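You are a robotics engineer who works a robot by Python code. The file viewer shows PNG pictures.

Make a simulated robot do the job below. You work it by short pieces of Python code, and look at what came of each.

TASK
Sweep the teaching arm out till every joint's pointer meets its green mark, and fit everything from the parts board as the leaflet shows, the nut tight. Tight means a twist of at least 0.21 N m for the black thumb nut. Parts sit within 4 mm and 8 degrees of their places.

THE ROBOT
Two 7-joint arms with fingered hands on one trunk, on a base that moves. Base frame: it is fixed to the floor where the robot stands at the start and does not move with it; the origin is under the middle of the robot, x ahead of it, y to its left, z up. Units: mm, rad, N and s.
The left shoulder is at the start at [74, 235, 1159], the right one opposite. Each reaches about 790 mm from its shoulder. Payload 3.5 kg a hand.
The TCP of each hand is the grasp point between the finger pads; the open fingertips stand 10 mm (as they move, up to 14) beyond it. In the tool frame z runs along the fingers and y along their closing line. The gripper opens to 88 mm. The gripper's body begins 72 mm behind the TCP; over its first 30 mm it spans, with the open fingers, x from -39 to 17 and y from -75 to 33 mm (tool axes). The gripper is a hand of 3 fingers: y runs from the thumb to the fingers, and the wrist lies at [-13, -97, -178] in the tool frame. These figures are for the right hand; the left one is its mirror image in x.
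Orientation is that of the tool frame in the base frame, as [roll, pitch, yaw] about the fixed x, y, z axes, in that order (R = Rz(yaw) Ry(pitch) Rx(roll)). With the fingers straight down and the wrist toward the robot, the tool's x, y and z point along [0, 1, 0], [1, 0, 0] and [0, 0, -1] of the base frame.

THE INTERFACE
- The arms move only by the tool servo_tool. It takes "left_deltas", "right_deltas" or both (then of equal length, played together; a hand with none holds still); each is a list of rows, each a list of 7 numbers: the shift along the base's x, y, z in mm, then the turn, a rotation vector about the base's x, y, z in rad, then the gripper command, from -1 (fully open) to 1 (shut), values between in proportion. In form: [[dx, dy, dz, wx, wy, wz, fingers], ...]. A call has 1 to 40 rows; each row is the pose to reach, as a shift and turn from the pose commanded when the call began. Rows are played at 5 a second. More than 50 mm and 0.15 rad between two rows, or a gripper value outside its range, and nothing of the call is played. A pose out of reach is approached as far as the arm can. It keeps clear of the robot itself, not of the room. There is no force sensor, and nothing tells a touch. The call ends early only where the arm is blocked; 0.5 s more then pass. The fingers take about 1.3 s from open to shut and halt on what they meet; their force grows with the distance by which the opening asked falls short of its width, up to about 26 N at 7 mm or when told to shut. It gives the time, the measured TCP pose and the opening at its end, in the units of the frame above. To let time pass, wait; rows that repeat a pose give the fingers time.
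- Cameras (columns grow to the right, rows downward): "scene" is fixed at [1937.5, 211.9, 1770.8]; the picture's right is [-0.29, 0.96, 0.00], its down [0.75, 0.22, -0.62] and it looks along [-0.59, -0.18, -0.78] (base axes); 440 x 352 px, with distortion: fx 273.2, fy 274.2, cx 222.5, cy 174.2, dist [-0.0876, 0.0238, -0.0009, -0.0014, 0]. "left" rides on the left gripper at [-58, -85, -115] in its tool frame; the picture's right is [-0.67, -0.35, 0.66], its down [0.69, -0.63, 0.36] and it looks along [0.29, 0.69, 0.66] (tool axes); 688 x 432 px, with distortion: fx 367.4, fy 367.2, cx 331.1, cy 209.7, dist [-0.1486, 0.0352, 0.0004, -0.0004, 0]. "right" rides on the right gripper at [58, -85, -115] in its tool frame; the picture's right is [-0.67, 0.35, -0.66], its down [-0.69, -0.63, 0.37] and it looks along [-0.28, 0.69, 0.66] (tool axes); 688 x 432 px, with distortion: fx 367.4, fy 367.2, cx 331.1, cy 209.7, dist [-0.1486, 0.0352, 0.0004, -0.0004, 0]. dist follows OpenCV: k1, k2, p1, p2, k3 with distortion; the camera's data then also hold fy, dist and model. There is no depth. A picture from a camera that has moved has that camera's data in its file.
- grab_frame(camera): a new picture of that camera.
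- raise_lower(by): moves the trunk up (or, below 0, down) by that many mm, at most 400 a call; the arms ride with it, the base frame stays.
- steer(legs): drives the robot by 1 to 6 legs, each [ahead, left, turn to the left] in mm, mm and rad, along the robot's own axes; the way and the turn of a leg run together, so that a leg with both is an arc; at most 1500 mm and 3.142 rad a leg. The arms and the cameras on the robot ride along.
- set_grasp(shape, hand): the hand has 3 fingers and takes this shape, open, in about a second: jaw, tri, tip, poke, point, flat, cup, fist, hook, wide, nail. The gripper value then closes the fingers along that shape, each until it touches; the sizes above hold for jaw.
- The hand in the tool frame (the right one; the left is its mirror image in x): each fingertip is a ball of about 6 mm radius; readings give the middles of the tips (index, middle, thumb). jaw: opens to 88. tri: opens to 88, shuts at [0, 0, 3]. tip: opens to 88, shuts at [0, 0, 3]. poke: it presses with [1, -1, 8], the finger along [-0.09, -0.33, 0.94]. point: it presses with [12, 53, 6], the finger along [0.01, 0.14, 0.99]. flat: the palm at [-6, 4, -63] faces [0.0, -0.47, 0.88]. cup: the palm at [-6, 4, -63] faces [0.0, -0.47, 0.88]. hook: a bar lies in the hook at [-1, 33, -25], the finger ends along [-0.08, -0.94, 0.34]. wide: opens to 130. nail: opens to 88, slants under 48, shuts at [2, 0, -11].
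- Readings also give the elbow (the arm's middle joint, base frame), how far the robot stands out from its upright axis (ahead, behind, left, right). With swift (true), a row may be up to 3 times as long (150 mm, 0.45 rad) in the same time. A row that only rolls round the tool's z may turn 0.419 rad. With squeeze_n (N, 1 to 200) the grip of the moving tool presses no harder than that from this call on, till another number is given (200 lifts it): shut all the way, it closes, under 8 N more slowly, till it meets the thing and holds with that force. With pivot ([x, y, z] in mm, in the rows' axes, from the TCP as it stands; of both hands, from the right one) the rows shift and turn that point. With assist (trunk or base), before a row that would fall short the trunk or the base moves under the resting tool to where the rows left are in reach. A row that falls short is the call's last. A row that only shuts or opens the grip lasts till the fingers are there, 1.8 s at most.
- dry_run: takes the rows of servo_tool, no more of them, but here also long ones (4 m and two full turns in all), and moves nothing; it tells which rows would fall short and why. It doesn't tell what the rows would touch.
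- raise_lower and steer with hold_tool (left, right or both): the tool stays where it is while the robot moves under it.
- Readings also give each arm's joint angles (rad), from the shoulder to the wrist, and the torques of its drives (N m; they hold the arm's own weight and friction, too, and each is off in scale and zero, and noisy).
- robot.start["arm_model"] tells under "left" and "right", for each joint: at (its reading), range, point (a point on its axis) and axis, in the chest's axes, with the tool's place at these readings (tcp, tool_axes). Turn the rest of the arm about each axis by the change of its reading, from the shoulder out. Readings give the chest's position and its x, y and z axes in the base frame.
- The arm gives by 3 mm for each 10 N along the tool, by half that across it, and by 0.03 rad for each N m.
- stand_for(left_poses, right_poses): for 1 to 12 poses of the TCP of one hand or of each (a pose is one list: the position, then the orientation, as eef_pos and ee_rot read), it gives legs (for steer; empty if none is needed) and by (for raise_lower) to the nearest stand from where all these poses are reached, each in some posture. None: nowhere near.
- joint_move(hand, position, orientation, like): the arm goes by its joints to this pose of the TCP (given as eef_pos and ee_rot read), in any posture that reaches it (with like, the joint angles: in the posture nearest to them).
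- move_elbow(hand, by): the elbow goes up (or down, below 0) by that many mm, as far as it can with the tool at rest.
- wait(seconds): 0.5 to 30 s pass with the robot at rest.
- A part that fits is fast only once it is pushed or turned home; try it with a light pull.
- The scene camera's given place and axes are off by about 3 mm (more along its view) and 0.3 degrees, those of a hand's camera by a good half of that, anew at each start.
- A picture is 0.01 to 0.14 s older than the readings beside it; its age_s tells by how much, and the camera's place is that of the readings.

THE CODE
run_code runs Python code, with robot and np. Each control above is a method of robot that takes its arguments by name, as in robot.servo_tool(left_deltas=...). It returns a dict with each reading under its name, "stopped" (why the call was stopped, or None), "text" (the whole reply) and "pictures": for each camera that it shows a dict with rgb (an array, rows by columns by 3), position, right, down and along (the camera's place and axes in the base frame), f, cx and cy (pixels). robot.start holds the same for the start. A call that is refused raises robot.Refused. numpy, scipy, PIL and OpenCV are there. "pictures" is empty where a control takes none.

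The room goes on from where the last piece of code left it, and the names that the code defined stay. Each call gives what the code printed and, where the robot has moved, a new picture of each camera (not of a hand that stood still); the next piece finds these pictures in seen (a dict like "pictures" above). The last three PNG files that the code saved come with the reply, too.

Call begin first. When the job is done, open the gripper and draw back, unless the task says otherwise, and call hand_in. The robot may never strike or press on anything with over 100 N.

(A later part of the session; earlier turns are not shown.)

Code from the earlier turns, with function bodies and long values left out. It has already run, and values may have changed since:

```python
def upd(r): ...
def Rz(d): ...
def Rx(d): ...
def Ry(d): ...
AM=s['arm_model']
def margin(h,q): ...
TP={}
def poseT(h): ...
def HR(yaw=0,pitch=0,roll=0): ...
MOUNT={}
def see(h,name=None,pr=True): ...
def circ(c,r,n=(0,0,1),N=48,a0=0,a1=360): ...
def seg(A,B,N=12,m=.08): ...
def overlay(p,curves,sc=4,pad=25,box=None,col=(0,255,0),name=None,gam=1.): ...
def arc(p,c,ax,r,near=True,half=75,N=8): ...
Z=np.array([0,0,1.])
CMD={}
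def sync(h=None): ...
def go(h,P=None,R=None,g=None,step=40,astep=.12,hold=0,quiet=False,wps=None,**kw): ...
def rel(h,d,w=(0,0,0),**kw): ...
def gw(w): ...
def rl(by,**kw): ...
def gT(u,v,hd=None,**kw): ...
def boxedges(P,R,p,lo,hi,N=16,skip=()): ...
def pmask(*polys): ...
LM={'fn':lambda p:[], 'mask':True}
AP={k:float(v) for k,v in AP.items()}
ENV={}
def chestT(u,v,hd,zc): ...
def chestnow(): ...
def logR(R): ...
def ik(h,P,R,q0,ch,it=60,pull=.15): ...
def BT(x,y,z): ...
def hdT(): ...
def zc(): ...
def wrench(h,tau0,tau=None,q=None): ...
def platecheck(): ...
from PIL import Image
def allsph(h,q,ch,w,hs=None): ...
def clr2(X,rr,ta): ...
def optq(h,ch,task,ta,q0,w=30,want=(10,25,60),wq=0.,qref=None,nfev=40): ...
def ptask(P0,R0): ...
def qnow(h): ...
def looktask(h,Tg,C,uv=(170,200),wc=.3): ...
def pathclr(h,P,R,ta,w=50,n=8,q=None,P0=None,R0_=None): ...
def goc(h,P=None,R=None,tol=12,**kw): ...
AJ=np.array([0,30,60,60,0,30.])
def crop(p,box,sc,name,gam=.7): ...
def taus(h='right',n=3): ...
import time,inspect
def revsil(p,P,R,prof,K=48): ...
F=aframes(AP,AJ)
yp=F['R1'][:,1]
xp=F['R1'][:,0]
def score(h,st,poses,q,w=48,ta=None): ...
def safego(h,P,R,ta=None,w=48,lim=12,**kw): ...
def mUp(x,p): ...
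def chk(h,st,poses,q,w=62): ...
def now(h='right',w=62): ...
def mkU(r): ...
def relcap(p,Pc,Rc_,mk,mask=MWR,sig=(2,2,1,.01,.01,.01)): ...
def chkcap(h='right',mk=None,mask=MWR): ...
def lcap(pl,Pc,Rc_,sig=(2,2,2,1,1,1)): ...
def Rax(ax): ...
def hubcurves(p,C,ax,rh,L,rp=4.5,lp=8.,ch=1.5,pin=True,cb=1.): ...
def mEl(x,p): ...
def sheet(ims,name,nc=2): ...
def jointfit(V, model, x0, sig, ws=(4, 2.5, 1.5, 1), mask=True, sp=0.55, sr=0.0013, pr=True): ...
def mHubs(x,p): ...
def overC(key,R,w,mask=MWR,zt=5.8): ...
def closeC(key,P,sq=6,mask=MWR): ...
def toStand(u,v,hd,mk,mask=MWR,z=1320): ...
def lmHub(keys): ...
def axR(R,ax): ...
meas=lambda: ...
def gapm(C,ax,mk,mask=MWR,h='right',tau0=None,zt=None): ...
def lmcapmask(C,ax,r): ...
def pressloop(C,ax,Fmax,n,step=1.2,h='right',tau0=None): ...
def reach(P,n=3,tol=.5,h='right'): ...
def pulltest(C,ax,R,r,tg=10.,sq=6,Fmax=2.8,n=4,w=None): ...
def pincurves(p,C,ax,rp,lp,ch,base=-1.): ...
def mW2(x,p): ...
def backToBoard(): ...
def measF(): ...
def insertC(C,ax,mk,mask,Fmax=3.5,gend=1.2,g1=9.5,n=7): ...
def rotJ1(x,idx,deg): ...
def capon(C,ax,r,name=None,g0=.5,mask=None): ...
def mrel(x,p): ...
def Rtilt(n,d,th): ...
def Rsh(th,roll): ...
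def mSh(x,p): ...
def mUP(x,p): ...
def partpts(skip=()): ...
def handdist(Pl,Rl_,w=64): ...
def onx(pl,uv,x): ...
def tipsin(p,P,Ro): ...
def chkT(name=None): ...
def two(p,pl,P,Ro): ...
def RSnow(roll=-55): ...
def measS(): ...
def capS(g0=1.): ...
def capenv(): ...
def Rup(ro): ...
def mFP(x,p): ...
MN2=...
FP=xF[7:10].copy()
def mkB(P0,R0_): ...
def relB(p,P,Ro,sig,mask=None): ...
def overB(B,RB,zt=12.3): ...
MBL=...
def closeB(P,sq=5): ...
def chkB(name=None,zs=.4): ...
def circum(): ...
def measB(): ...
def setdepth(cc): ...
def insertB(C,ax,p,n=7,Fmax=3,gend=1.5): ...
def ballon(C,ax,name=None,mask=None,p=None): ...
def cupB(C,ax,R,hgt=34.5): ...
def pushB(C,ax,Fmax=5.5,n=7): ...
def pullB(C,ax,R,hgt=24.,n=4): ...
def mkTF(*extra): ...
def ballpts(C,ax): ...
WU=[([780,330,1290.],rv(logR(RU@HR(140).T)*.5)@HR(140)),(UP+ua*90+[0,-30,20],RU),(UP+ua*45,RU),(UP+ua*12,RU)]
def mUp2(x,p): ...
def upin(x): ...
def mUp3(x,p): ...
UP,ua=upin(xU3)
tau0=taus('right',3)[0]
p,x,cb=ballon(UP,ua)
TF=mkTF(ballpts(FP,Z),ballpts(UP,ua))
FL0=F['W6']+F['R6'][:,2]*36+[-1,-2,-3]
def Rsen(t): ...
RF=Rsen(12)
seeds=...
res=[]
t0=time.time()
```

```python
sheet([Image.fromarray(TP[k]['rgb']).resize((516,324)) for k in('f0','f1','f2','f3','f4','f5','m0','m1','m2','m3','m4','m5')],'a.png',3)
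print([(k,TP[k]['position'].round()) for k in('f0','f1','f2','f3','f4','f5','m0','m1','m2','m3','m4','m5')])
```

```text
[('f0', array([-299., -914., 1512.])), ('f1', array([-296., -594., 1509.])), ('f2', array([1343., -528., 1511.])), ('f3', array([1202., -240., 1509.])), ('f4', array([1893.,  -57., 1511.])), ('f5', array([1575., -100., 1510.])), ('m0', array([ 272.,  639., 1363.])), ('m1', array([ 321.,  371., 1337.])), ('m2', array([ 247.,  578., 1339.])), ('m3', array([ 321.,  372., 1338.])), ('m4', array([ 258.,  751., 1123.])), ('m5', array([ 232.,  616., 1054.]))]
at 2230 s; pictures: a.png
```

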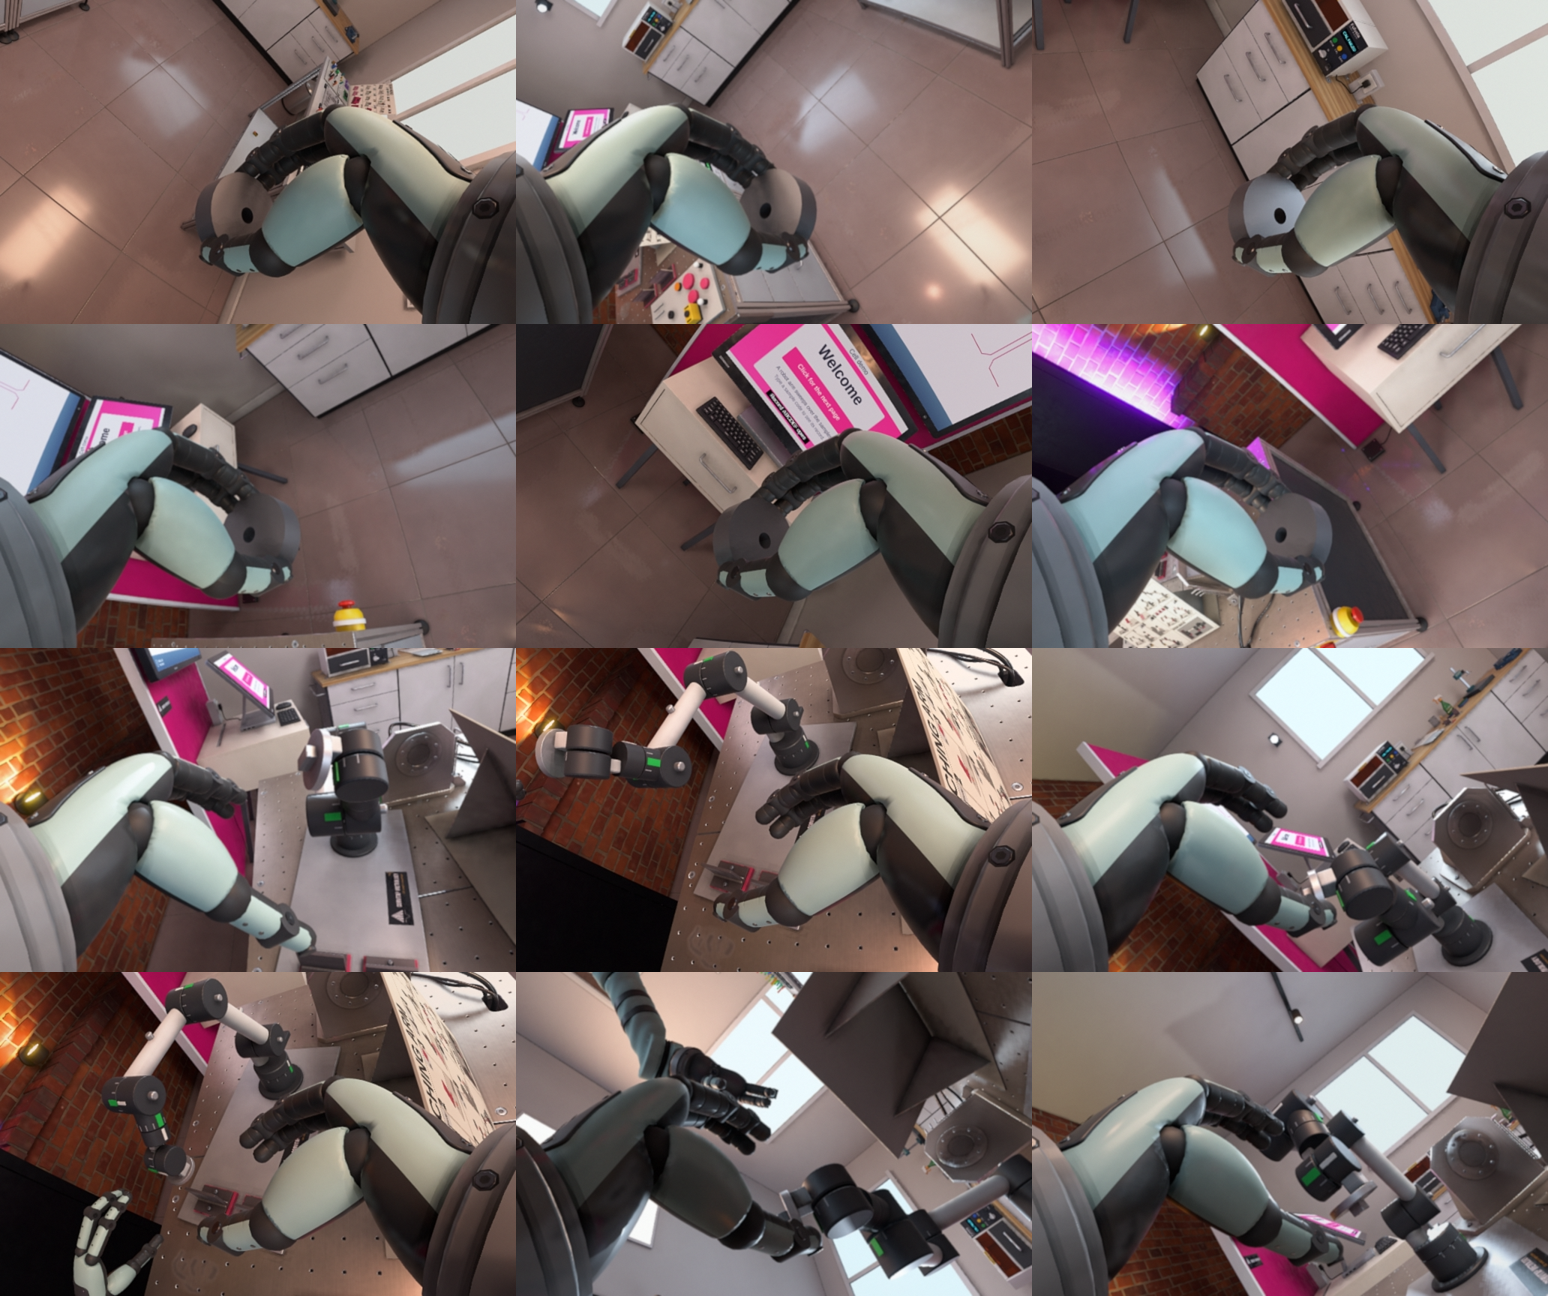

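```python
gT(600,-400,165);gT(400,-340,180);gT(300,-260,180);rl(1280-zc());sync();print(poseT('right')[0],qnow('right'))
ch=chestnow();res=[]
for C in([400,490,1035.],[350,540,1035.],[450,480,1035.],[330,600,1035.]):
  for q0 in seeds[:4]+[np.array([0.15,1.68,-1.95,1.03,1.66,-0.79,-2.35]),np.array([0.15,1.68,-1.95,1.03,1.66,-0.79,.5])]:
    for uv in((170,215),):
        o=optq('right',ch,looktask('right',FL0,np.array(C),uv),TF,q0,w=36,want=(35,45,60),wq=0,nfev=30);cam=o['P']+o['R']@MOUNT['right'][0]
        if o['t']<8: print(C,cam.round(),'t%.1f'%o['t'],o['env'],o['arm'],o['q'],o['P'].round());res.append(o)
```

```text
base [1082.4, -899.9, 2.522] None t 2233.9
  T [ 593.11 -405.89] 165.0
base [921.1, -769.7, 2.78] None t 2237.1
  T [ 396.42 -340.43] 179.8
base [862.2, -660.7, 2.783] None t 2239.3
  T [ 303.08 -258.96] 180.0
chest [ 320.77 -259.71 1281.2 ] 1.7 [-353.0, 102.0] [508.0, 250.0, 530.0, 555.0] None [-146.83 -500.2  1364.9 ] [-144.53   13.65 1269.1 ]
[-144.53   13.65 1269.1 ] [ 1.65  1.5  -1.16  2.1   1.96 -1.81  1.81]
[400, 490, 1035.0] [ 399.  489. 1038.] t1.0 (55, 54) (25, 67) [ 0.27  1.62 -2.05  1.07  0.84 -1.24  0.91] [ 403.  637. 1085.]
[400, 490, 1035.0] [ 399.  489. 1038.] t1.0 (55, 54) (25, 67) [ 0.28  1.62 -2.07  1.07  0.84 -1.23  0.92] [ 403.  637. 1085.]
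[400, 490, 1035.0] [ 399.  489. 1038.] t1.0 (55, 54) (25, 67) [ 0.27  1.62 -2.05  1.07  0.84 -1.24  0.91] [ 403.  637. 1085.]
[400, 490, 1035.0] [ 391.  496. 1047.] t3.6 (43, 43) (29, 67) [ 0.14  1.53 -1.87  0.86 -2.74  1.08  2.88] [ 408.  649. 1065.]
[400, 490, 1035.0] [ 387.  492. 1051.] t4.7 (38, 15) (47, 70) [ 0.18  1.33 -2.45  0.97  1.36 -1.16 -1.45] [ 496.  598. 1018.]
[400, 490, 1035.0] [ 399.  489. 1038.] t1.0 (55, 54) (25, 67) [ 0.27  1.62 -2.05  1.07  0.84 -1.24  0.91] [ 403.  637. 1085.]
[350, 540, 1035.0] [ 347.  542. 1041.] t1.8 (52, 51) (25, 53) [ 0.45  1.57 -2.45  1.13  1.71 -1.56 -2.87] [ 495.  563. 1084.]
[350, 540, 1035.0] [ 347.  524. 1034.] t4.7 (70, 74) (16, 68) [ 0.23  1.4  -2.05  0.45  1.56 -1.19  0.59] [ 417.  643. 1105.]
[350, 540, 1035.0] [ 347.  542. 1041.] t1.8 (52, 51) (25, 53) [ 0.45  1.57 -2.45  1.13  1.71 -1.56 -2.87] [ 495.  563. 1084.]
[350, 540, 1035.0] [ 347.  542. 1041.] t1.8 (52, 51) (25, 53) [ 0.45  1.57 -2.45  1.13 -2.35  1.56 -0.65] [ 495.  563. 1084.]
[350, 540, 1035.0] [ 348.  542. 1041.] t1.7 (51, 51) (25, 53) [ 0.45  1.57 -2.45  1.13  1.71 -1.56 -2.87] [ 495.  563. 1084.]
[350, 540, 1035.0] [ 347.  525. 1034.] t4.6 (70, 74) (16, 68) [ 0.13  1.42 -1.74  0.45  1.37 -1.26  0.59] [ 417.  643. 1105.]
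[450, 480, 1035.0] [ 437.  484. 1039.] t3.9 (49, 37) (28, 64) [ 0.4   1.55 -2.45  1.16  0.64 -1.33  1.21] [ 398.  630. 1077.]
[450, 480, 1035.0] [ 437.  484. 1039.] t3.9 (49, 37) (28, 64) [ 0.4   1.55 -2.45  1.16  0.64 -1.33  1.21] [ 398.  630. 1077.]
[450, 480, 1035.0] [ 437.  484. 1039.] t3.9 (49, 37) (28, 64) [ 0.4   1.55 -2.45  1.16  0.64 -1.33  1.21] [ 398.  630. 1077.]
[450, 480, 1035.0] [ 437.  484. 1039.] t3.9 (49, 37) (28, 64) [ 0.4   1.55 -2.45  1.16  0.64 -1.33  1.21] [ 398.  630. 1077.]
[450, 480, 1035.0] [ 437.  484. 1039.] t3.9 (49, 37) (28, 64) [ 0.4   1.55 -2.45  1.16  0.64 -1.33  1.21] [ 398.  630. 1077.]
[330, 600, 1035.0] [ 326.  589. 1051.] t4.7 (40, 41) (37, 61) [-0.04  1.42 -1.45  0.58  1.94 -2.05 -2.88] [ 476.  551. 1062.]
[330, 600, 1035.0] [ 316.  578. 1029.] t6.7 (82, 85) (8, 54) [ 0.27  1.42 -2.1   0.45  1.95 -1.77  1.91] [ 439.  582. 1124.]
[330, 600, 1035.0] [ 326.  589. 1051.] t4.7 (40, 41) (37, 60) [-0.04  1.42 -1.45  0.58  1.94 -2.05 -2.88] [ 476.  551. 1062.]
[330, 600, 1035.0] [ 329.  597. 1041.] t1.9 (54, 54) (26, 48) [ 0.13  1.38 -1.91  0.45 -2.31  2.   -1.55] [ 471.  552. 1086.]
[330, 600, 1035.0] [ 326.  589. 1051.] t4.7 (40, 40) (37, 61) [-0.03  1.42 -1.46  0.58  1.95 -2.05 -2.88] [ 476.  551. 1062.]
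[330, 600, 1035.0] [ 317.  579. 1028.] t6.3 (82, 79) (8, 54) [ 0.14  1.43 -1.72  0.45  1.73 -1.88  1.97] [ 439.  580. 1123.]
at 2240 s; pictures: scene, right, left
```

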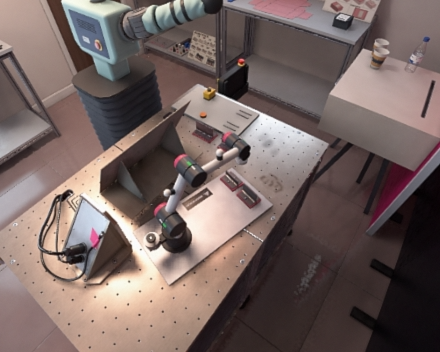

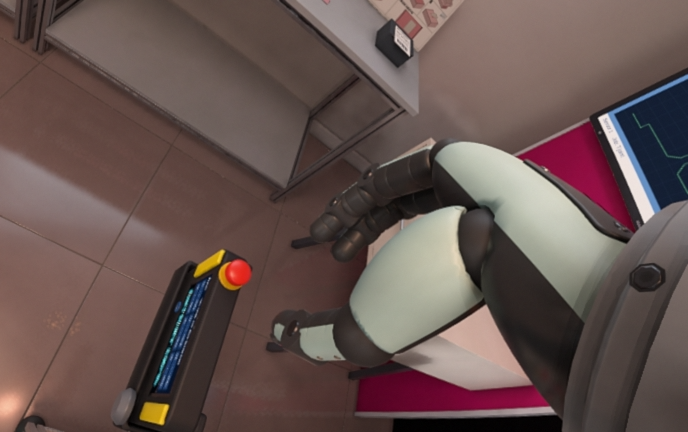

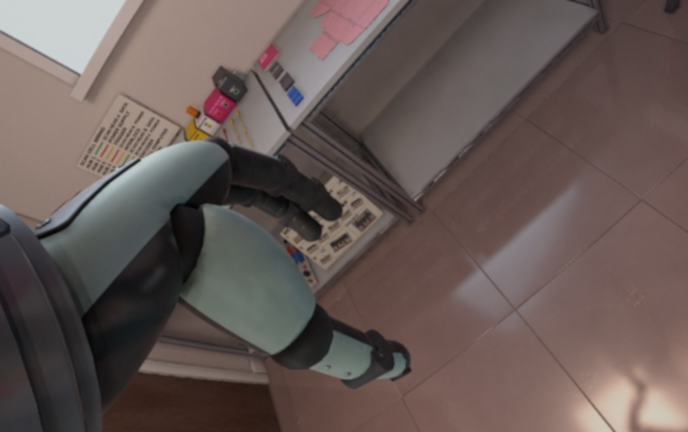

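```python
import time, inspect
print(CMD['right'], qnow('right'), zc(), hdT())
for r_ in res[:4]:
    print({k:(np.round(v,2) if not isinstance(v,(str,dict)) else v) for k,v in r_.items()} if isinstance(r_,dict) else r_)
print(FL0, AJ)
for k in ['flange','fl']:
    pass
print({k:(np.round(v[0],1) if isinstance(v,tuple) else v) for k,v in (F.items() if isinstance(F,dict) else enumerate(F))})
print(AP)
```

```text
(array([-144.53,   13.65, 1269.1 ]), array([[-0.25, -0.97,  0.  ],
       [-0.97,  0.25, -0.  ],
       [ 0.  , -0.  , -1.  ]])) [ 1.65  1.5  -1.16  2.1   1.96 -1.81  1.81] 1281.2 179.83956282588196
{'q': array([ 0.27,  1.62, -2.05,  1.07,  0.84, -1.24,  0.91]), 'P': array([ 403.27,  636.9 , 1085.02]), 'R': array([[ 0.79, -0.18,  0.58],
       [-0.25,  0.78,  0.58],
       [-0.56, -0.6 ,  0.57]]), 'c': np.float64(2.31), 't': np.float64(1.02), 'env': array([55, 54]), 'arm': array([25, 67])}
{'q': array([ 0.28,  1.62, -2.07,  1.07,  0.84, -1.23,  0.92]), 'P': array([ 403.28,  636.89, 1085.05]), 'R': array([[ 0.79, -0.18,  0.58],
       [-0.25,  0.78,  0.58],
       [-0.56, -0.6 ,  0.57]]), 'c': np.float64(2.31), 't': np.float64(1.02), 'env': array([55, 54]), 'arm': array([25, 67])}
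{'q': array([ 0.27,  1.62, -2.05,  1.07,  0.84, -1.24,  0.91]), 'P': array([ 403.27,  636.9 , 1085.02]), 'R': array([[ 0.79, -0.18,  0.58],
       [-0.25,  0.78,  0.58],
       [-0.56, -0.6 ,  0.57]]), 'c': np.float64(2.31), 't': np.float64(1.02), 'env': array([55, 54]), 'arm': array([25, 67])}
{'q': array([ 0.14,  1.53, -1.87,  0.86, -2.74,  1.08,  2.88]), 'P': array([ 408.15,  649.39, 1065.42]), 'R': array([[ 0.85,  0.09,  0.52],
       [-0.45,  0.64,  0.62],
       [-0.28, -0.76,  0.59]]), 'c': np.float64(18.69), 't': np.float64(3.63), 'env': array([43, 43]), 'arm': array([29, 67])}
[ 458.22  611.79 1066.89] [ 0. 30. 60. 60.  0. 30.]
{'O': array([764.78, 559.47, 892.  ]), 'R1': array([[ 0.97,  0.24,  0.  ],
       [-0.24,  0.97, -0.  ],
       [-0.  ,  0.  ,  1.  ]]), 'S': array([ 764.78,  559.47, 1018.3 ]), 'R2': array([[ 0.84,  0.24, -0.49],
       [-0.2 ,  0.97,  0.12],
       [ 0.5 ,  0.  ,  0.87]]), 'E': array([ 672.46,  581.92, 1182.86]), 'R3': array([[ 0.  ,  0.24, -0.97],
       [-0.  ,  0.97,  0.24],
       [ 1.  ,  0.  ,  0.  ]]), 'W': array([ 507.  ,  622.16, 1182.86]), 'R4': array([[-0.84,  0.24, -0.49],
       [ 0.2 ,  0.97,  0.12],
       [ 0.5 ,  0.  , -0.87]]), 'W5': array([ 502.4 ,  603.29, 1182.86]), 'R5': array([[-0.84,  0.24, -0.49],
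       [ 0.2 ,  0.97,  0.12],
       [ 0.5 ,  0.  , -0.87]]), 'W6': array([ 459.22,  613.79, 1105.89]), 'R6': array([[-0.97,  0.24, -0.  ],
       [ 0.24,  0.97,  0.  ],
       [ 0.  ,  0.  , -1.  ]])}
{'u': 764.7778935962277, 'v': 559.4669990457979, 'rb': 39.60769432874562, 'rf': 54.516745817270305, 'hf': 7.5, 'hs': 49.25948809334098, 'ht': 70.52129141641917, 'h': 126.3, 'r2': 31.216301849647152, 'w2': 40.66725678394915, 'L1': 190.02237352633546, 'ru': 15.0, 'yu': -21.481505191307726, 'r3': 26.554274660631805, 'w3': 40.0, 'L2': 170.28504889274365, 'rfo': 13.5, 'yf': 20.159690155033278, 'r4': 22.496470446749782, 'w4': 33.93661552180709, 'y5': -19.429636380216273, 'd5': 40.99776004614043, 'r5': 15.74078453473575, 'e5': 60.46292174814964, 'd6': 88.88571283075716, 'r6': 17.99395444814373, 'w6': 20.59165183679469, 'dfl': 36, 'rfl': 22, 'pinl': 7.909888394508546, 'tail': 78.17133397359339}
at 2240 s; pictures: none, as the robot has not moved
```

```python
def chain(h,wps,w=40,q=None,P0=None,R0=None):
    q=qnow(h) if q is None else q
    if P0 is None: P0,R0=CMD[h]
    for P,R in wps:
        pc,q=pathclr(h,np.array(P,float),R,TF,w,n=10,q=q,P0=P0,R0_=R0);print(np.round(P),pc,q);P0,R0=np.array(P,float),R
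    return q
RL=res[0]['R'];PL=res[0]['P']
print(Rsen(25), np.degrees(np.linalg.norm(logR(RL@Rsen(25).T))))
print('A')
chain('right',[((-20,200,1250),HR(230)),((150,400,1230),HR(290)),((280,520,1150),Rsen(40)),((330,590,1100),RL),(PL,RL)])
print('B')
chain('right',[((100,300,1250),HR(165)),((280,520,1150),HR(120)),((330,590,1100),RL),(PL,RL)])
```

```text
[[ 0.1   0.97  0.21]
 [ 0.41 -0.24  0.88]
 [ 0.91  0.   -0.42]] 138.5087747569883
A
[ -20  200 1250] [  2.41 344.41 203.82 586.38 349.23   0.02] [ 1.54  2.17 -1.42  1.83  2.84 -1.49 -0.5 ]
[ 150  400 1230] [847.69  83.39  58.89 104.1   55.74   0.02] [ 2.95  2.24  2.55  0.05  2.84 -2.84  2.98]
[ 280  520 1150] [729.08 147.77 148.02 368.46 319.85   0.02] [ 0.58  1.14  2.55  0.05  2.84 -2.84  2.98]
[ 330  590 1100] [938.37  72.77  72.54  97.41 144.78   0.02] [ 0.51  0.52  2.01  1.39  0.54 -0.02  2.56]
[ 403.  637. 1085.] [ 0.   54.52 54.35 24.33 66.78  0.35] [0.21 0.66 1.97 1.07 0.62 0.08 2.66]
B
[ 100  300 1250] [ 66.04 319.65 145.37 492.35 313.23   0.02] [ 1.92  2.55 -1.55  2.11  2.22 -1.58  0.54]
[ 280  520 1150] [149.1  163.29 147.54 169.68 172.55   0.02] [ 0.93  2.55 -1.99  1.48  2.84 -0.5  -0.31]
[ 330  590 1100] [276.02  77.22  76.97 128.74 172.15   0.02] [ 0.22  1.81 -1.66  1.44  2.84  1.58 -2.98]
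[ 403.  637. 1085.] [103.19  55.84  34.45  57.2   91.92   0.02] [-0.42  1.63 -1.04  1.1   2.84  1.34 -2.98]
at 2240 s; pictures: none, as the robot has not moved
```

```python
def jpath(h,qs,n=8,w=40,pr=True):
    ch=chestnow();out=[]
    for a,b in zip(qs[:-1],qs[1:]):
        for t in np.linspace(0,1,n+1)[1:]:
            q=np.array(a)+(np.array(b)-np.array(a))*t;P,R,X,rr=allsph(h,q,ch,w);d1,d2=clr2(X,rr,TF)
            out.append((P,R,q))
            if pr: print(P.round(),'z',R[:,2].round(2),'env %.0f %.0f arm %.0f %.0f'%(d1[:25].min(),d1[25:].min(),d2[:18].min(),d2[18:].min()),'m %.2f'%margin(h,q))
    return out
qL=res[0]['q']
JP=jpath('right',[qnow('right'),qL],12)
print(AM['right']['range'])
```

```text
[-163.   65. 1213.] z [ 0.1   0.04 -0.99] env 346 290 arm 789 467 m 0.50
[-164.  122. 1153.] z [ 0.2   0.1  -0.97] env 296 279 arm 749 454 m 0.59
[-148.  183. 1093.] z [ 0.32  0.16 -0.94] env 240 266 arm 699 440 m 0.67
[-115.  247. 1038.] z [ 0.44  0.23 -0.87] env 178 250 arm 640 426 m 0.76
[-66. 311. 992.] z [ 0.56  0.3  -0.77] env 113 235 arm 572 411 m 0.84
[ -4. 373. 958.] z [ 0.67  0.37 -0.64] env 56 180 arm 495 395 m 0.93
[ 67. 432. 940.] z [ 0.77  0.43 -0.48] env 23 127 arm 412 380 m 0.89
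[144. 486. 938.] z [ 0.83  0.48 -0.28] env 23 94 arm 326 365 m 0.81
[220. 534. 954.] z [ 0.85  0.52 -0.06] env 29 76 arm 239 300 m 0.74
[291. 575. 985.] z [0.82 0.55 0.16] env -3 60 arm 153 219 m 0.66
[ 353.  609. 1030.] z [0.73 0.57 0.38] env 27 34 arm 73 140 m 0.59
[ 403.  637. 1085.] z [0.58 0.58 0.57] env 55 54 arm 24 67 m 0.52
[[-1.15  2.97]
 [-0.4   2.57]
 [-2.57  2.57]
 [ 0.03  2.51]
 [-2.86  2.86]
 [-2.86  2.86]
 [-3.    3.  ]]
at 2240 s; pictures: none, as the robot has not moved
```

```python
wps=[]
for i,zz in zip([1,3,5,7,9,10,11],[1250,1220,1180,1140,1100,1090,1085]):
    P,R,q=JP[i];P=P.copy();P[2]=zz;wps.append((P,R))
chain('right',wps)
```

```text
[-164.  122. 1250.] [  0.   382.14 294.06 760.95 468.83   0.43] [ 1.61  1.52 -1.24  1.82  2.03 -1.97  1.65]
[-115.  247. 1220.] [  0.   339.85 268.64 646.67 432.41   0.7 ] [ 1.52  1.65 -1.33  1.72  2.02 -2.11  1.48]
[  -4.  373. 1180.] [  0.   266.03 226.94 484.64 380.13   0.69] [ 1.34  1.88 -1.45  1.75  1.81 -2.04  1.21]
[ 144.  486. 1140.] [  0.   214.35 209.47 301.1  357.12   0.5 ] [ 1.1   2.06 -1.68  1.75  1.39 -1.74  0.92]
[ 291.  575. 1100.] [  0.   110.19 137.93 132.19 197.21   0.5 ] [ 0.81  1.96 -2.01  1.53  0.98 -1.4   0.9 ]
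[ 353.  609. 1090.] [  0.    85.72  92.75  66.72 126.4    0.4 ] [ 0.63  1.8  -2.16  1.32  0.89 -1.29  0.95]
[ 403.  637. 1085.] [ 0.   54.49 54.34 24.33 66.78  0.29] [ 0.4   1.59 -2.27  1.06  0.88 -1.2   0.96]
at 2240 s; pictures: none, as the robot has not moved
```

```python
LM['fn']=lambda p:[];LM['mask']=True
for P,R in wps[:-1]:
    safego('right',P,R,w=40,lim=40);now('right',40)
p=see('right','fl0')
```

```text
path [  0.   382.14 294.08 760.95 468.87   0.44]
r t 2242.0 [-167.47  124.96 1250.1 ] err [-3.75  3.06  0.1 ] [-0.1  0.1  0.1] w 37.1 q [ 1.6   1.52 -1.23  1.81  2.02 -1.96  1.63]
  clear: hand-env 383 arm-env 294 fing-arm 762 rest-arm 469 [ 1.6   1.52 -1.23  1.81  2.02 -1.96  1.63] zc 1281.3
path [  0.   339.85 268.52 646.67 432.22   0.7 ]
r t 2243.3 [-116.32  248.29 1220.7 ] err [-1.41  1.37  0.7 ] [ 0.1 -0.1 -0.2] w 37.1 q [ 1.51  1.64 -1.32  1.7   2.01 -2.11  1.48]
  clear: hand-env 340 arm-env 269 fing-arm 648 rest-arm 433 [ 1.51  1.64 -1.32  1.7   2.01 -2.11  1.48] zc 1280.8
path [  0.   266.03 226.15 484.64 379.57   0.69]
r t 2245.0 [  -4.58  375.47 1178.6 ] err [-0.38  2.06 -1.4 ] [ 0.1 -0.   0.1] w 37.1 q [ 1.3   1.87 -1.41  1.74  1.8  -2.04  1.21]
  clear: hand-env 264 arm-env 227 fing-arm 487 rest-arm 381 [ 1.3   1.87 -1.41  1.74  1.8  -2.04  1.21] zc 1280.8
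path [  0.   214.35 210.33 301.1  358.12   0.51]
r t 2246.7 [ 144.19  488.11 1138.1 ] err [ 0.68  1.89 -1.9 ] [ 0.2 -0.1 -0.2] w 37.1 q [ 1.07  2.06 -1.64  1.75  1.4  -1.74  0.92]
  clear: hand-env 213 arm-env 207 fing-arm 301 rest-arm 356 [ 1.07  2.06 -1.64  1.75  1.4  -1.74  0.92] zc 1277.4
path [  0.   110.2  136.74 132.19 197.21   0.49]
r t 2248.3 [ 292.08  576.28 1099.4 ] err [ 0.9   1.22 -0.6 ] [-0.  -0.1  0.3] w 37.1 q [ 0.73  1.97 -1.93  1.53  0.98 -1.4   0.89]
  clear: hand-env 109 arm-env 137 fing-arm 134 rest-arm 199 [ 0.73  1.97 -1.93  1.53  0.98 -1.4   0.89] zc 1277.4
path [  0.    85.72  92.75  66.72 126.4    0.49]
r t 2249.5 [ 350.33  611.51 1087.5 ] err [-3.11  2.24 -2.5 ] [ 0.1 -0.1  0.2] w 37.1 q [ 0.55  1.8  -2.05  1.32  0.89 -1.31  0.93]
  clear: hand-env 81 arm-env 90 fing-arm 72 rest-arm 132 [ 0.55  1.8  -2.05  1.32  0.89 -1.31  0.93] zc 1277.4
loc n 0 0 tcp [ 350.29  611.74 1088.83] d [0. 0. 0.] [0. 0. 0.]
at 2250 s; pictures: scene, right
```

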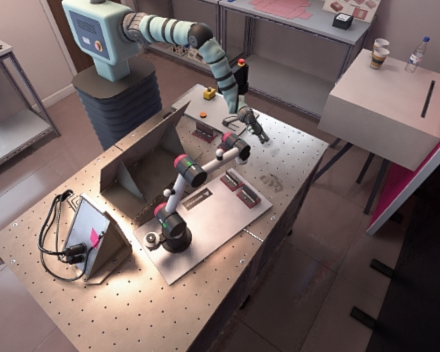

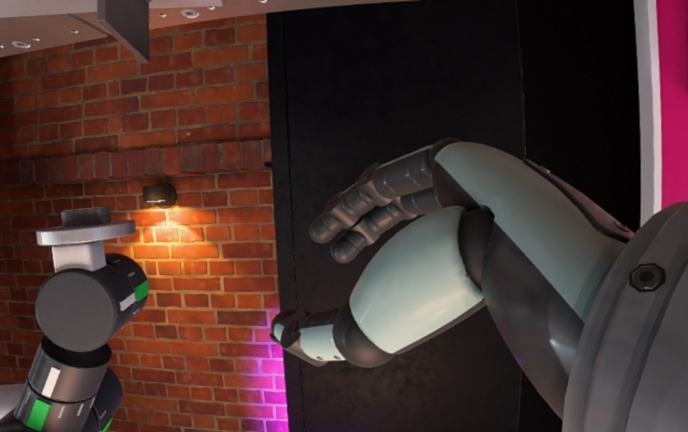

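```python
safego('right',PL+np.array([-5,0,0]),RL,w=40,lim=20);now('right',40)
p=see('right','fl1');print(p['position'])
```

```text
path [ 0.   54.57 54.41 29.14 71.5   0.4 ]
r t 2250.6 [ 396.05  638.   1084.7 ] err [-2.22  1.1  -0.32] [-0.1  0.2  0.4] w 37.1 q [ 0.36  1.63 -2.14  1.08  0.85 -1.24  0.92]
  clear: hand-env 54 arm-env 54 fing-arm 34 rest-arm 76 [ 0.36  1.63 -2.14  1.08  0.85 -1.24  0.92] zc 1277.8
loc n 0 0 tcp [ 395.04  639.25 1086.63] d [0. 0. 0.] [0. 0. 0.]
[ 391.98  491.07 1040.01]
at 2251 s; pictures: scene, right
```

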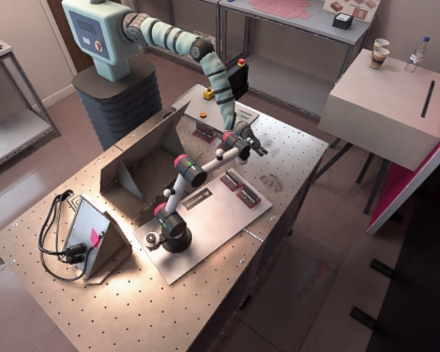

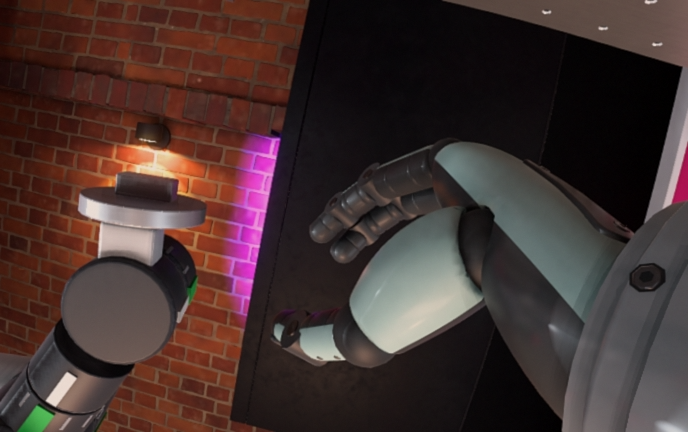

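```python
p=TP['fl1'];crop(p,(50,150,230,380),4,'a.png',.6)
print(list(TP.keys()))
import os;print([f for f in os.listdir('.') if f.endswith('.png')][:100])
```

```text
['cl0', 'cl1', 'cl2', 'cl3', 'cl4', 'cl5', 'cl6', 'cr0', 'cr1', 'cr2', 'cr3', 'cr4', 'cr5', 'cr6', 'b0', 'b1', 'b2', 'b3', 'b4', 'p0', 'p1', 'p2', 'p3', 'g1', 'g2', 'g3', 't0', 't1', 't2', 'o_r4', 'o_r5', 'o_r6', 'o_r7', 'o_l11', 'e0', 'e1', 'j1', 'j2', 'k0', 'k1', 'k2', 'k3', 'k4', 'm0', 'm1', 'm2', 'm3', 'm4', 'm5', 'w0', 'w1', 'w2', 'w3', 'f0', 'f1', 'f2', 'f3', 'f4', 'f5', 'tl0', 'tl1', 'tl2', 'tl3', 'tl4', 'tl5', 'w5', 'w6', 'n0', 'n1', 'n2', 'ua0', 'ua1', 'c0', 'c1', 'c2', 'c3', 'c4', 'c5', 'h0', 'h1', 'h2', 'h3', 'u0', 'u1', 'u2', 'u3', 'lf1', 'ho0', 'ho1', 'c6', 'h4', 'h5', 'h6', 'h7', 's0', 'sh0', 'sh1', 'sh2', 'sh3', 'tp0', 'tp2', 'tp3', 'fp0', 'fp1', 'fp2', 'bl0', 'fb0', 'lf2', 'up0', 'up1', 'up2', 'up3', 'fl0', 'fl1']
['a.png', 'c.png', 'sc.png', 'rt.png', 'b.png']
at 2251 s; pictures: a.png
```

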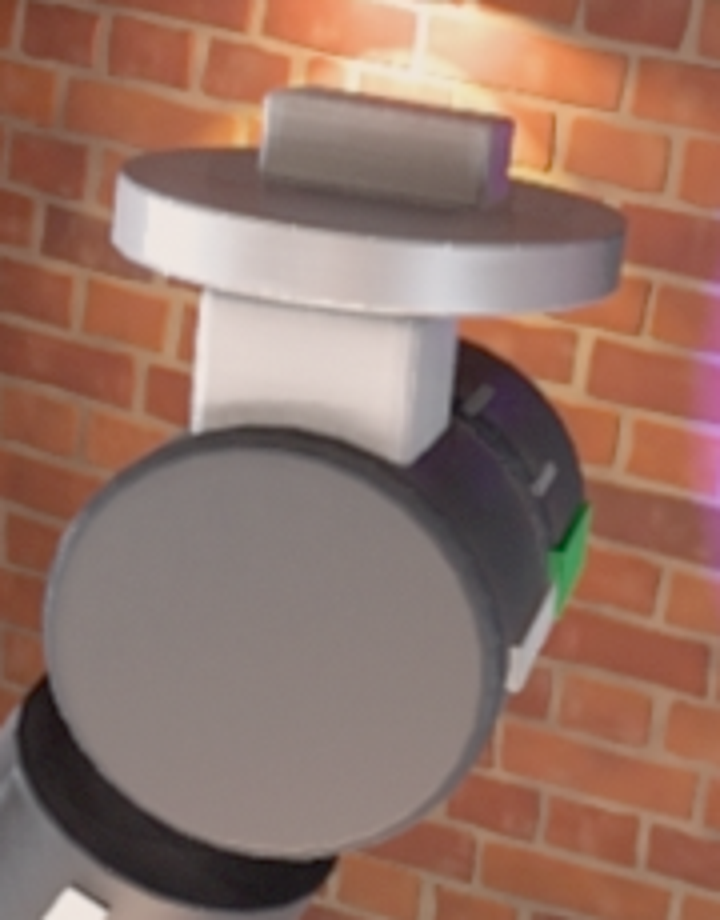

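```python
RP=np.stack([xp,yp,Z],1);print(RP)
def flframe(x): return x[:3],RP@Rz(x[3])@Ry(x[4])@Rx(x[5])
def tr(cs,P,R): return [(c[0]@R.T+P,c[1]@R.T) for c in cs]
def mFL(x,p,stud=True):
    C,R=flframe(x);rf,tf,L,W,H,d6,r6,yn,yf,nl,nw=x[6:17];n=R[:,2];o=[]
    cz=(p['position']-C)@n
    o+=[revsil(p,C,R,[(rf,0),(rf,tf)],40)]
    if cz<0: o+=[arc(p,C,n,rf,True,70,14)]
    if cz>tf: o+=[arc(p,C+n*tf,n,rf,True,70,14)]
    if stud and cz<0: o+=tr(boxedges(C,R,p,[-L/2,-W/2,-H],[L/2,W/2,0],24,skip=[(0,0,1),(0,1,1),(1,0,1),(1,1,1)]),C,R)
    Hc=C+n*d6;ax=R[:,1];Rh=np.stack([R[:,2],R[:,0],ax],1)
    o+=[revsil(p,Hc,Rh,[(r6-1,-yn),(r6,-yn+1),(r6,yf-1),(r6-1,yf)],48)]
    o+=[circ(Hc-ax*yn,r6-1,ax,24)]
    return o
x0=np.r_[FL0,0,0,0,22,6,20,8,7,39,18,20.6,20.6,18,14]
sheet([overlay(TP[k],mFL(x0,TP[k]),3.5) for k in('fl0','fl1')],'a.png')
```

```text
[[ 0.97  0.24  0.  ]
 [-0.24  0.97  0.  ]
 [-0.    0.    1.  ]]
at 2251 s; pictures: a.png
```

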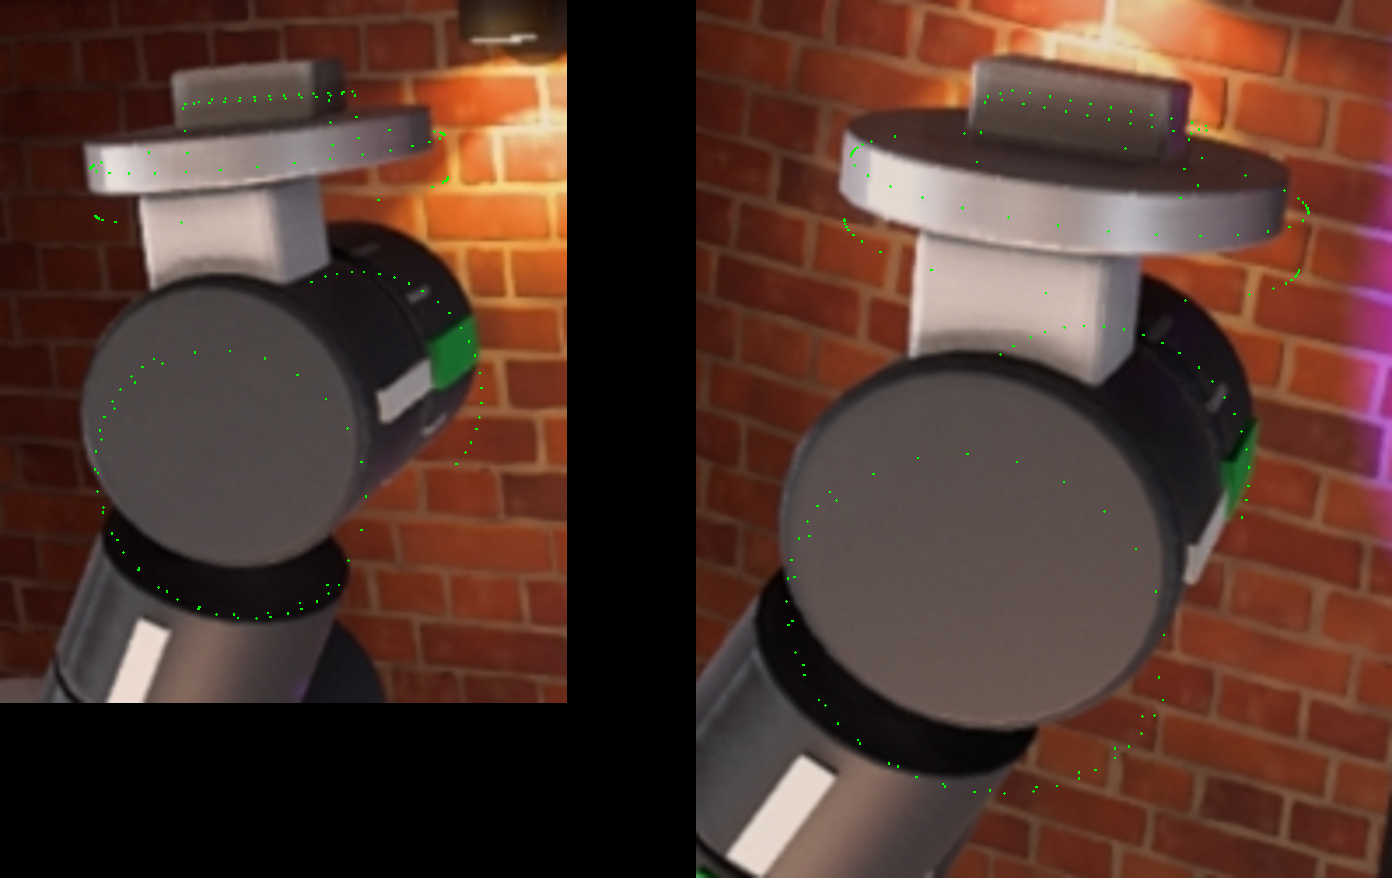

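```python
FL1=FL0+[1,0,-3.5]
for C in [(340,560,1020),(330,600,1030),(360,520,1010),(430,480,1010),(450,480,1030)]:
    o=optq('right',chestnow(),looktask('right',FL1+[0,0,10],C,(150,220)),TF,qnow('right'),w=40,want=(30,40,60),wq=4)
    pc,q=pathclr('right',o['P'],o['R'],TF,40);cam=o['P']+o['R']@MOUNT['right'][0]
    print(C,cam.round(),o['P'].round(),'t %.1f'%o['t'],o['env'],o['arm'],o['q'],pc)
```

```text
(340, 560, 1020) [ 334.  556. 1016.] [ 428.  594. 1133.] t 1.9 (58, 62) (20, 63) [ 0.27  1.5  -2.    0.68  1.61 -1.8   1.86] [ 0.   36.28 38.3   9.86 62.86  0.44]
(330, 600, 1030) [ 324.  590. 1029.] [ 447.  563. 1121.] t 3.1 (61, 61) (17, 54) [ 0.16  1.4  -1.87  0.45  1.94 -2.06  2.43] [ 0.   13.81 13.68  4.49 53.1   0.38]
(360, 520, 1010) [ 357.  516. 1018.] [ 405.  631. 1111.] t 2.4 (51, 51) (22, 75) [ 0.29  1.51 -2.04  0.77  1.26 -1.43  1.07] [ 0.   48.7  48.54 22.02 71.63  0.43]
(430, 480, 1010) [ 422.  481. 1022.] [ 394.  615. 1094.] t 3.5 (39, 39) (23, 73) [ 0.46  1.57 -2.45  1.21  0.81 -1.56  1.49] [ 0.   39.11 36.72 23.33 71.36  0.41]
(450, 480, 1030) [ 436.  485. 1036.] [ 394.  627. 1081.] t 4.1 (45, 36) (29, 67) [ 0.41  1.56 -2.45  1.18  0.66 -1.42  1.27] [ 0.   44.3  29.8  29.19 67.03  0.36]
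at 2251 s; pictures: none, as the robot has not moved
```

```python
for nm,C in [('fl2',(360,520,1010)),('fl3',(440,480,1020))]:
    o=optq('right',chestnow(),looktask('right',FL1+[0,0,10],C,(150,220)),TF,qnow('right'),w=40,want=(30,40,60),wq=4)
    safego('right',o['P'],o['R'],w=40,lim=18,step=25);now('right',40);p=see('right',nm);print(p['position'])
V=[TP[k] for k in('fl0','fl1','fl2','fl3')]
x0=np.r_[FL0+[1,0,-3.5],0,0,0,22,5,20,8,7,34,18,20.6,20.6,18,14]
sheet([overlay(p,mFL(x0,p),2.5) for p in V],'a.png',4)
```

```text
path [ 0.   48.7  48.54 22.02 71.63  0.43]
r t 2252.2 [ 402.83  632.42 1110.  ] err [-1.94  1.36 -1.36] [-0.1  0.   0.3] w 37.1 q [ 0.28  1.49 -2.03  0.74  1.26 -1.43  1.06]
  clear: hand-env 48 arm-env 48 fing-arm 25 rest-arm 79 [ 0.28  1.49 -2.03  0.74  1.26 -1.43  1.06] zc 1277.8
loc n 0 0 tcp [ 405.03  632.45 1110.61] d [0. 0. 0.] [0. 0. 0.]
[ 357.74  517.5  1017.4 ]
path [ 0.   35.78 33.75 21.9  69.62  0.36]
r t 2254.5 [ 393.41  623.35 1088.  ] err [-0.44  1.64  0.02] [-0.1  0.3  0.1] w 37.1 q [ 0.28  1.61 -2.18  1.19  0.66 -1.51  1.31]
  clear: hand-env 40 arm-env 35 fing-arm 29 rest-arm 73 [ 0.28  1.61 -2.18  1.19  0.66 -1.51  1.31] zc 1277.8
loc n 0 0 tcp [ 392.9   623.31 1090.23] d [0. 0. 0.] [0. 0. 0.]
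[ 428.98  484.33 1030.88]
at 2255 s; pictures: scene, right, a.png
```

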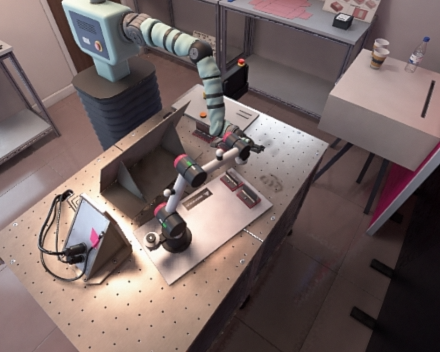

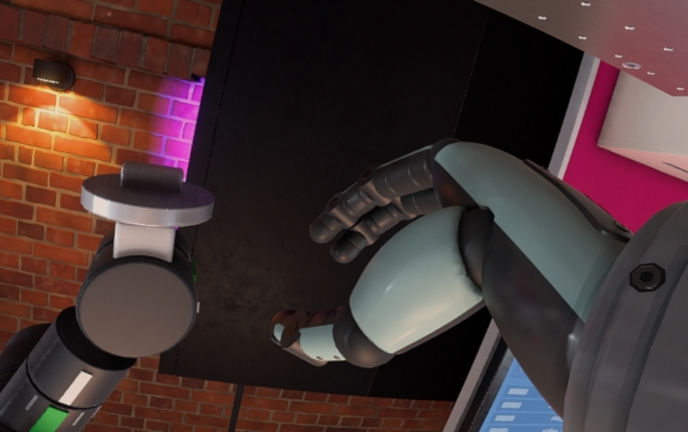

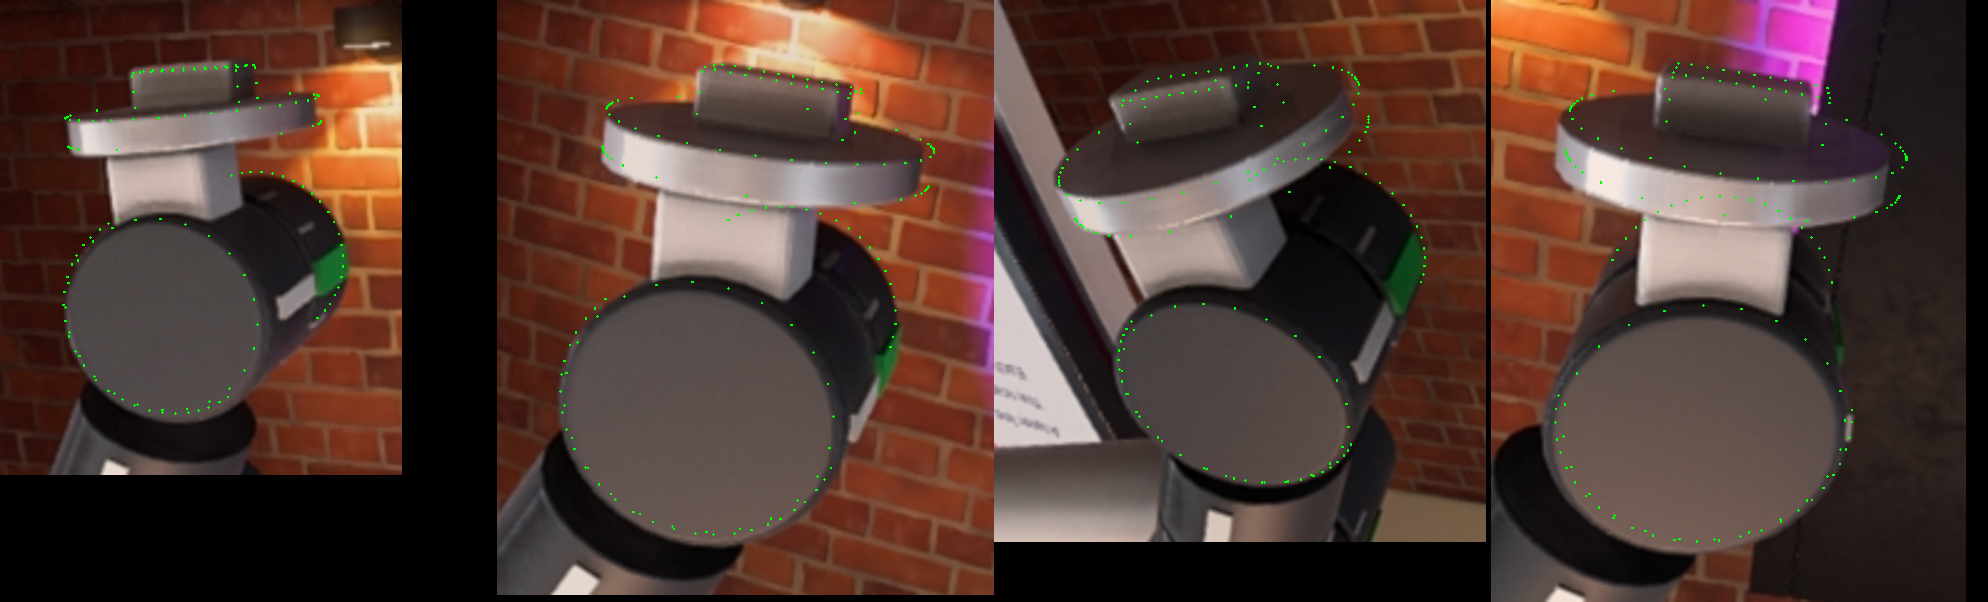

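```python
x0=np.r_[FL0+[2.5,0,-3],0,0,0,22,5,20,8,7,34,18,20.6,20.6,18,14]
sig=np.r_[5,5,5,3,3,1,2,2,3,3,2,4,2,6,6,1,1]
xFl=jointfit(V,mFL,x0,sig,ws=(5,4,2.5,1.5,1))
sheet([overlay(p,mFL(xFl,p),2.5,gam=.7) for p in V],'a.png',4)
```

```text
Traceback (most recent call last):
  File "code365", line 3, in <module>
    xFl=jointfit(V,mFL,x0,sig,ws=(5,4,2.5,1.5,1))
  File "code269", line 19, in jointfit
    x=least_squares(ff,x,x_scale=np.r_[sig,[1,1,1,.003,.003,.003]*len(V)],max_nfev=8).x
      ~~~~~~~~~~~~~^^^^^^^^^^^^^^^^^^^^^^^^^^^^^^^^^^^^^^^^^^^^^^^^^^^^^^^^^^^^^^^^^^
  File "code269", line 18, in <lambda>
    ff=lambda x:np.concatenate([fk_(k,x) for k in range(len(V))]+[(x[:n]-xp_)/np.array(sig)])
                                ~~~^^^^^
  File "code269", line 13, in fk_
    q=cam(k,x);t,nn,ok=D[k];P,_=cat(model(x[:n],q));r=((np.atleast_2d(proj(q,P))-t)*nn).sum(1)[ok]/.4
                                                        ~~~~~~~~~~~~~~~~~~~~~~~~^~
ValueError: operands could not be broadcast together with shapes (161,2) (159,2)
at 2255 s; pictures: none, as the robot has not moved
```

```python
def boxe(P,R,c,lo,hi,Ns,skip=(),ch=0.,only=None):
    # c: camera place in the box frame (fixed during a fit); Ns: points per axis
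    o=[];lo=np.array(lo,float);hi=np.array(hi,float)
    for ax in range(3):
        i,j=[k for k in range(3) if k!=ax]
        for si in(0,1):
            for sj in(0,1):
                vi=c[i][si];vj=c[j][sj];key=(ax,si,sj)
                if not(vi or vj) or key in skip or Ns[ax]==0: continue
                if only=='sil' and vi and vj: continue
                A=np.zeros(3);A[i]=hi[i]-ch if si else lo[i]+ch;A[j]=hi[j]-ch if sj else lo[j]+ch;B=A.copy();A[ax]=lo[ax];B[ax]=hi[ax]
                o.append(seg(A,B,Ns[ax],.15))
    return tr(o,P,R)
def visf(p,P,R,lo,hi):
    c=R.T@((p['raw'][0] if 'raw' in p else p['position'])-P);return [(c[k]<lo[k],c[k]>hi[k]) for k in range(3)]
def mFL(x,p,stud=True):
    C,R=flframe(x);rf,tf,L,W,H,d6,r6,yn,yf=x[6:15];n=R[:,2];o=[]
    cz=(p['raw'][0] if 'raw' in p else p['position'])[2]-1064
    o+=[revsil(p,C,R,[(rf,0),(rf,tf)],40)]
    if cz<-8: o+=[arc(p,C,n,rf,True,70,14)]
    if cz>14: o+=[arc(p,C+n*tf,n,rf,True,70,14)]
    if stud and cz<0: o+=boxe(C,R,visf(p,FL1,RP,[-10,-4,-7],[10,4,0]),[-L/2,-W/2,-H],[L/2,W/2,0],(10,4,4),skip=[(0,0,1),(0,1,1),(1,1,0),(1,1,1)],only='sil')
    Hc=C+n*d6;ax=R[:,1];Rh=np.stack([R[:,2],R[:,0],ax],1)
    o+=[revsil(p,Hc,Rh,[(r6-1,-yn),(r6,-yn+1),(r6,yf-1),(r6-1,yf)],48)]
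    o+=[circ(Hc-ax*yn,r6-1,ax,24)]
    return o
x0=x0[:15];sig=sig[:15]
xFl=jointfit(V,mFL,x0,sig,ws=(5,4,2.5,1.5,1))
sheet([overlay(p,mFL(xFl,p),2.5,gam=.7) for p in V],'a.png',4)
```

```text
jfit [ 461.15  612.7  1063.68    0.48   -1.36   -0.27   21.53    5.78   19.5     9.35    7.87   35.56   18.58   20.92   20.46] n 546 med 0.20 in 0.88
[[ 0.63 -0.03  0.38]
 [ 0.1  -0.6  -0.44]
 [-0.66  0.16  0.68]
 [-0.08  0.41 -0.71]]
at 2255 s; pictures: a.png
```

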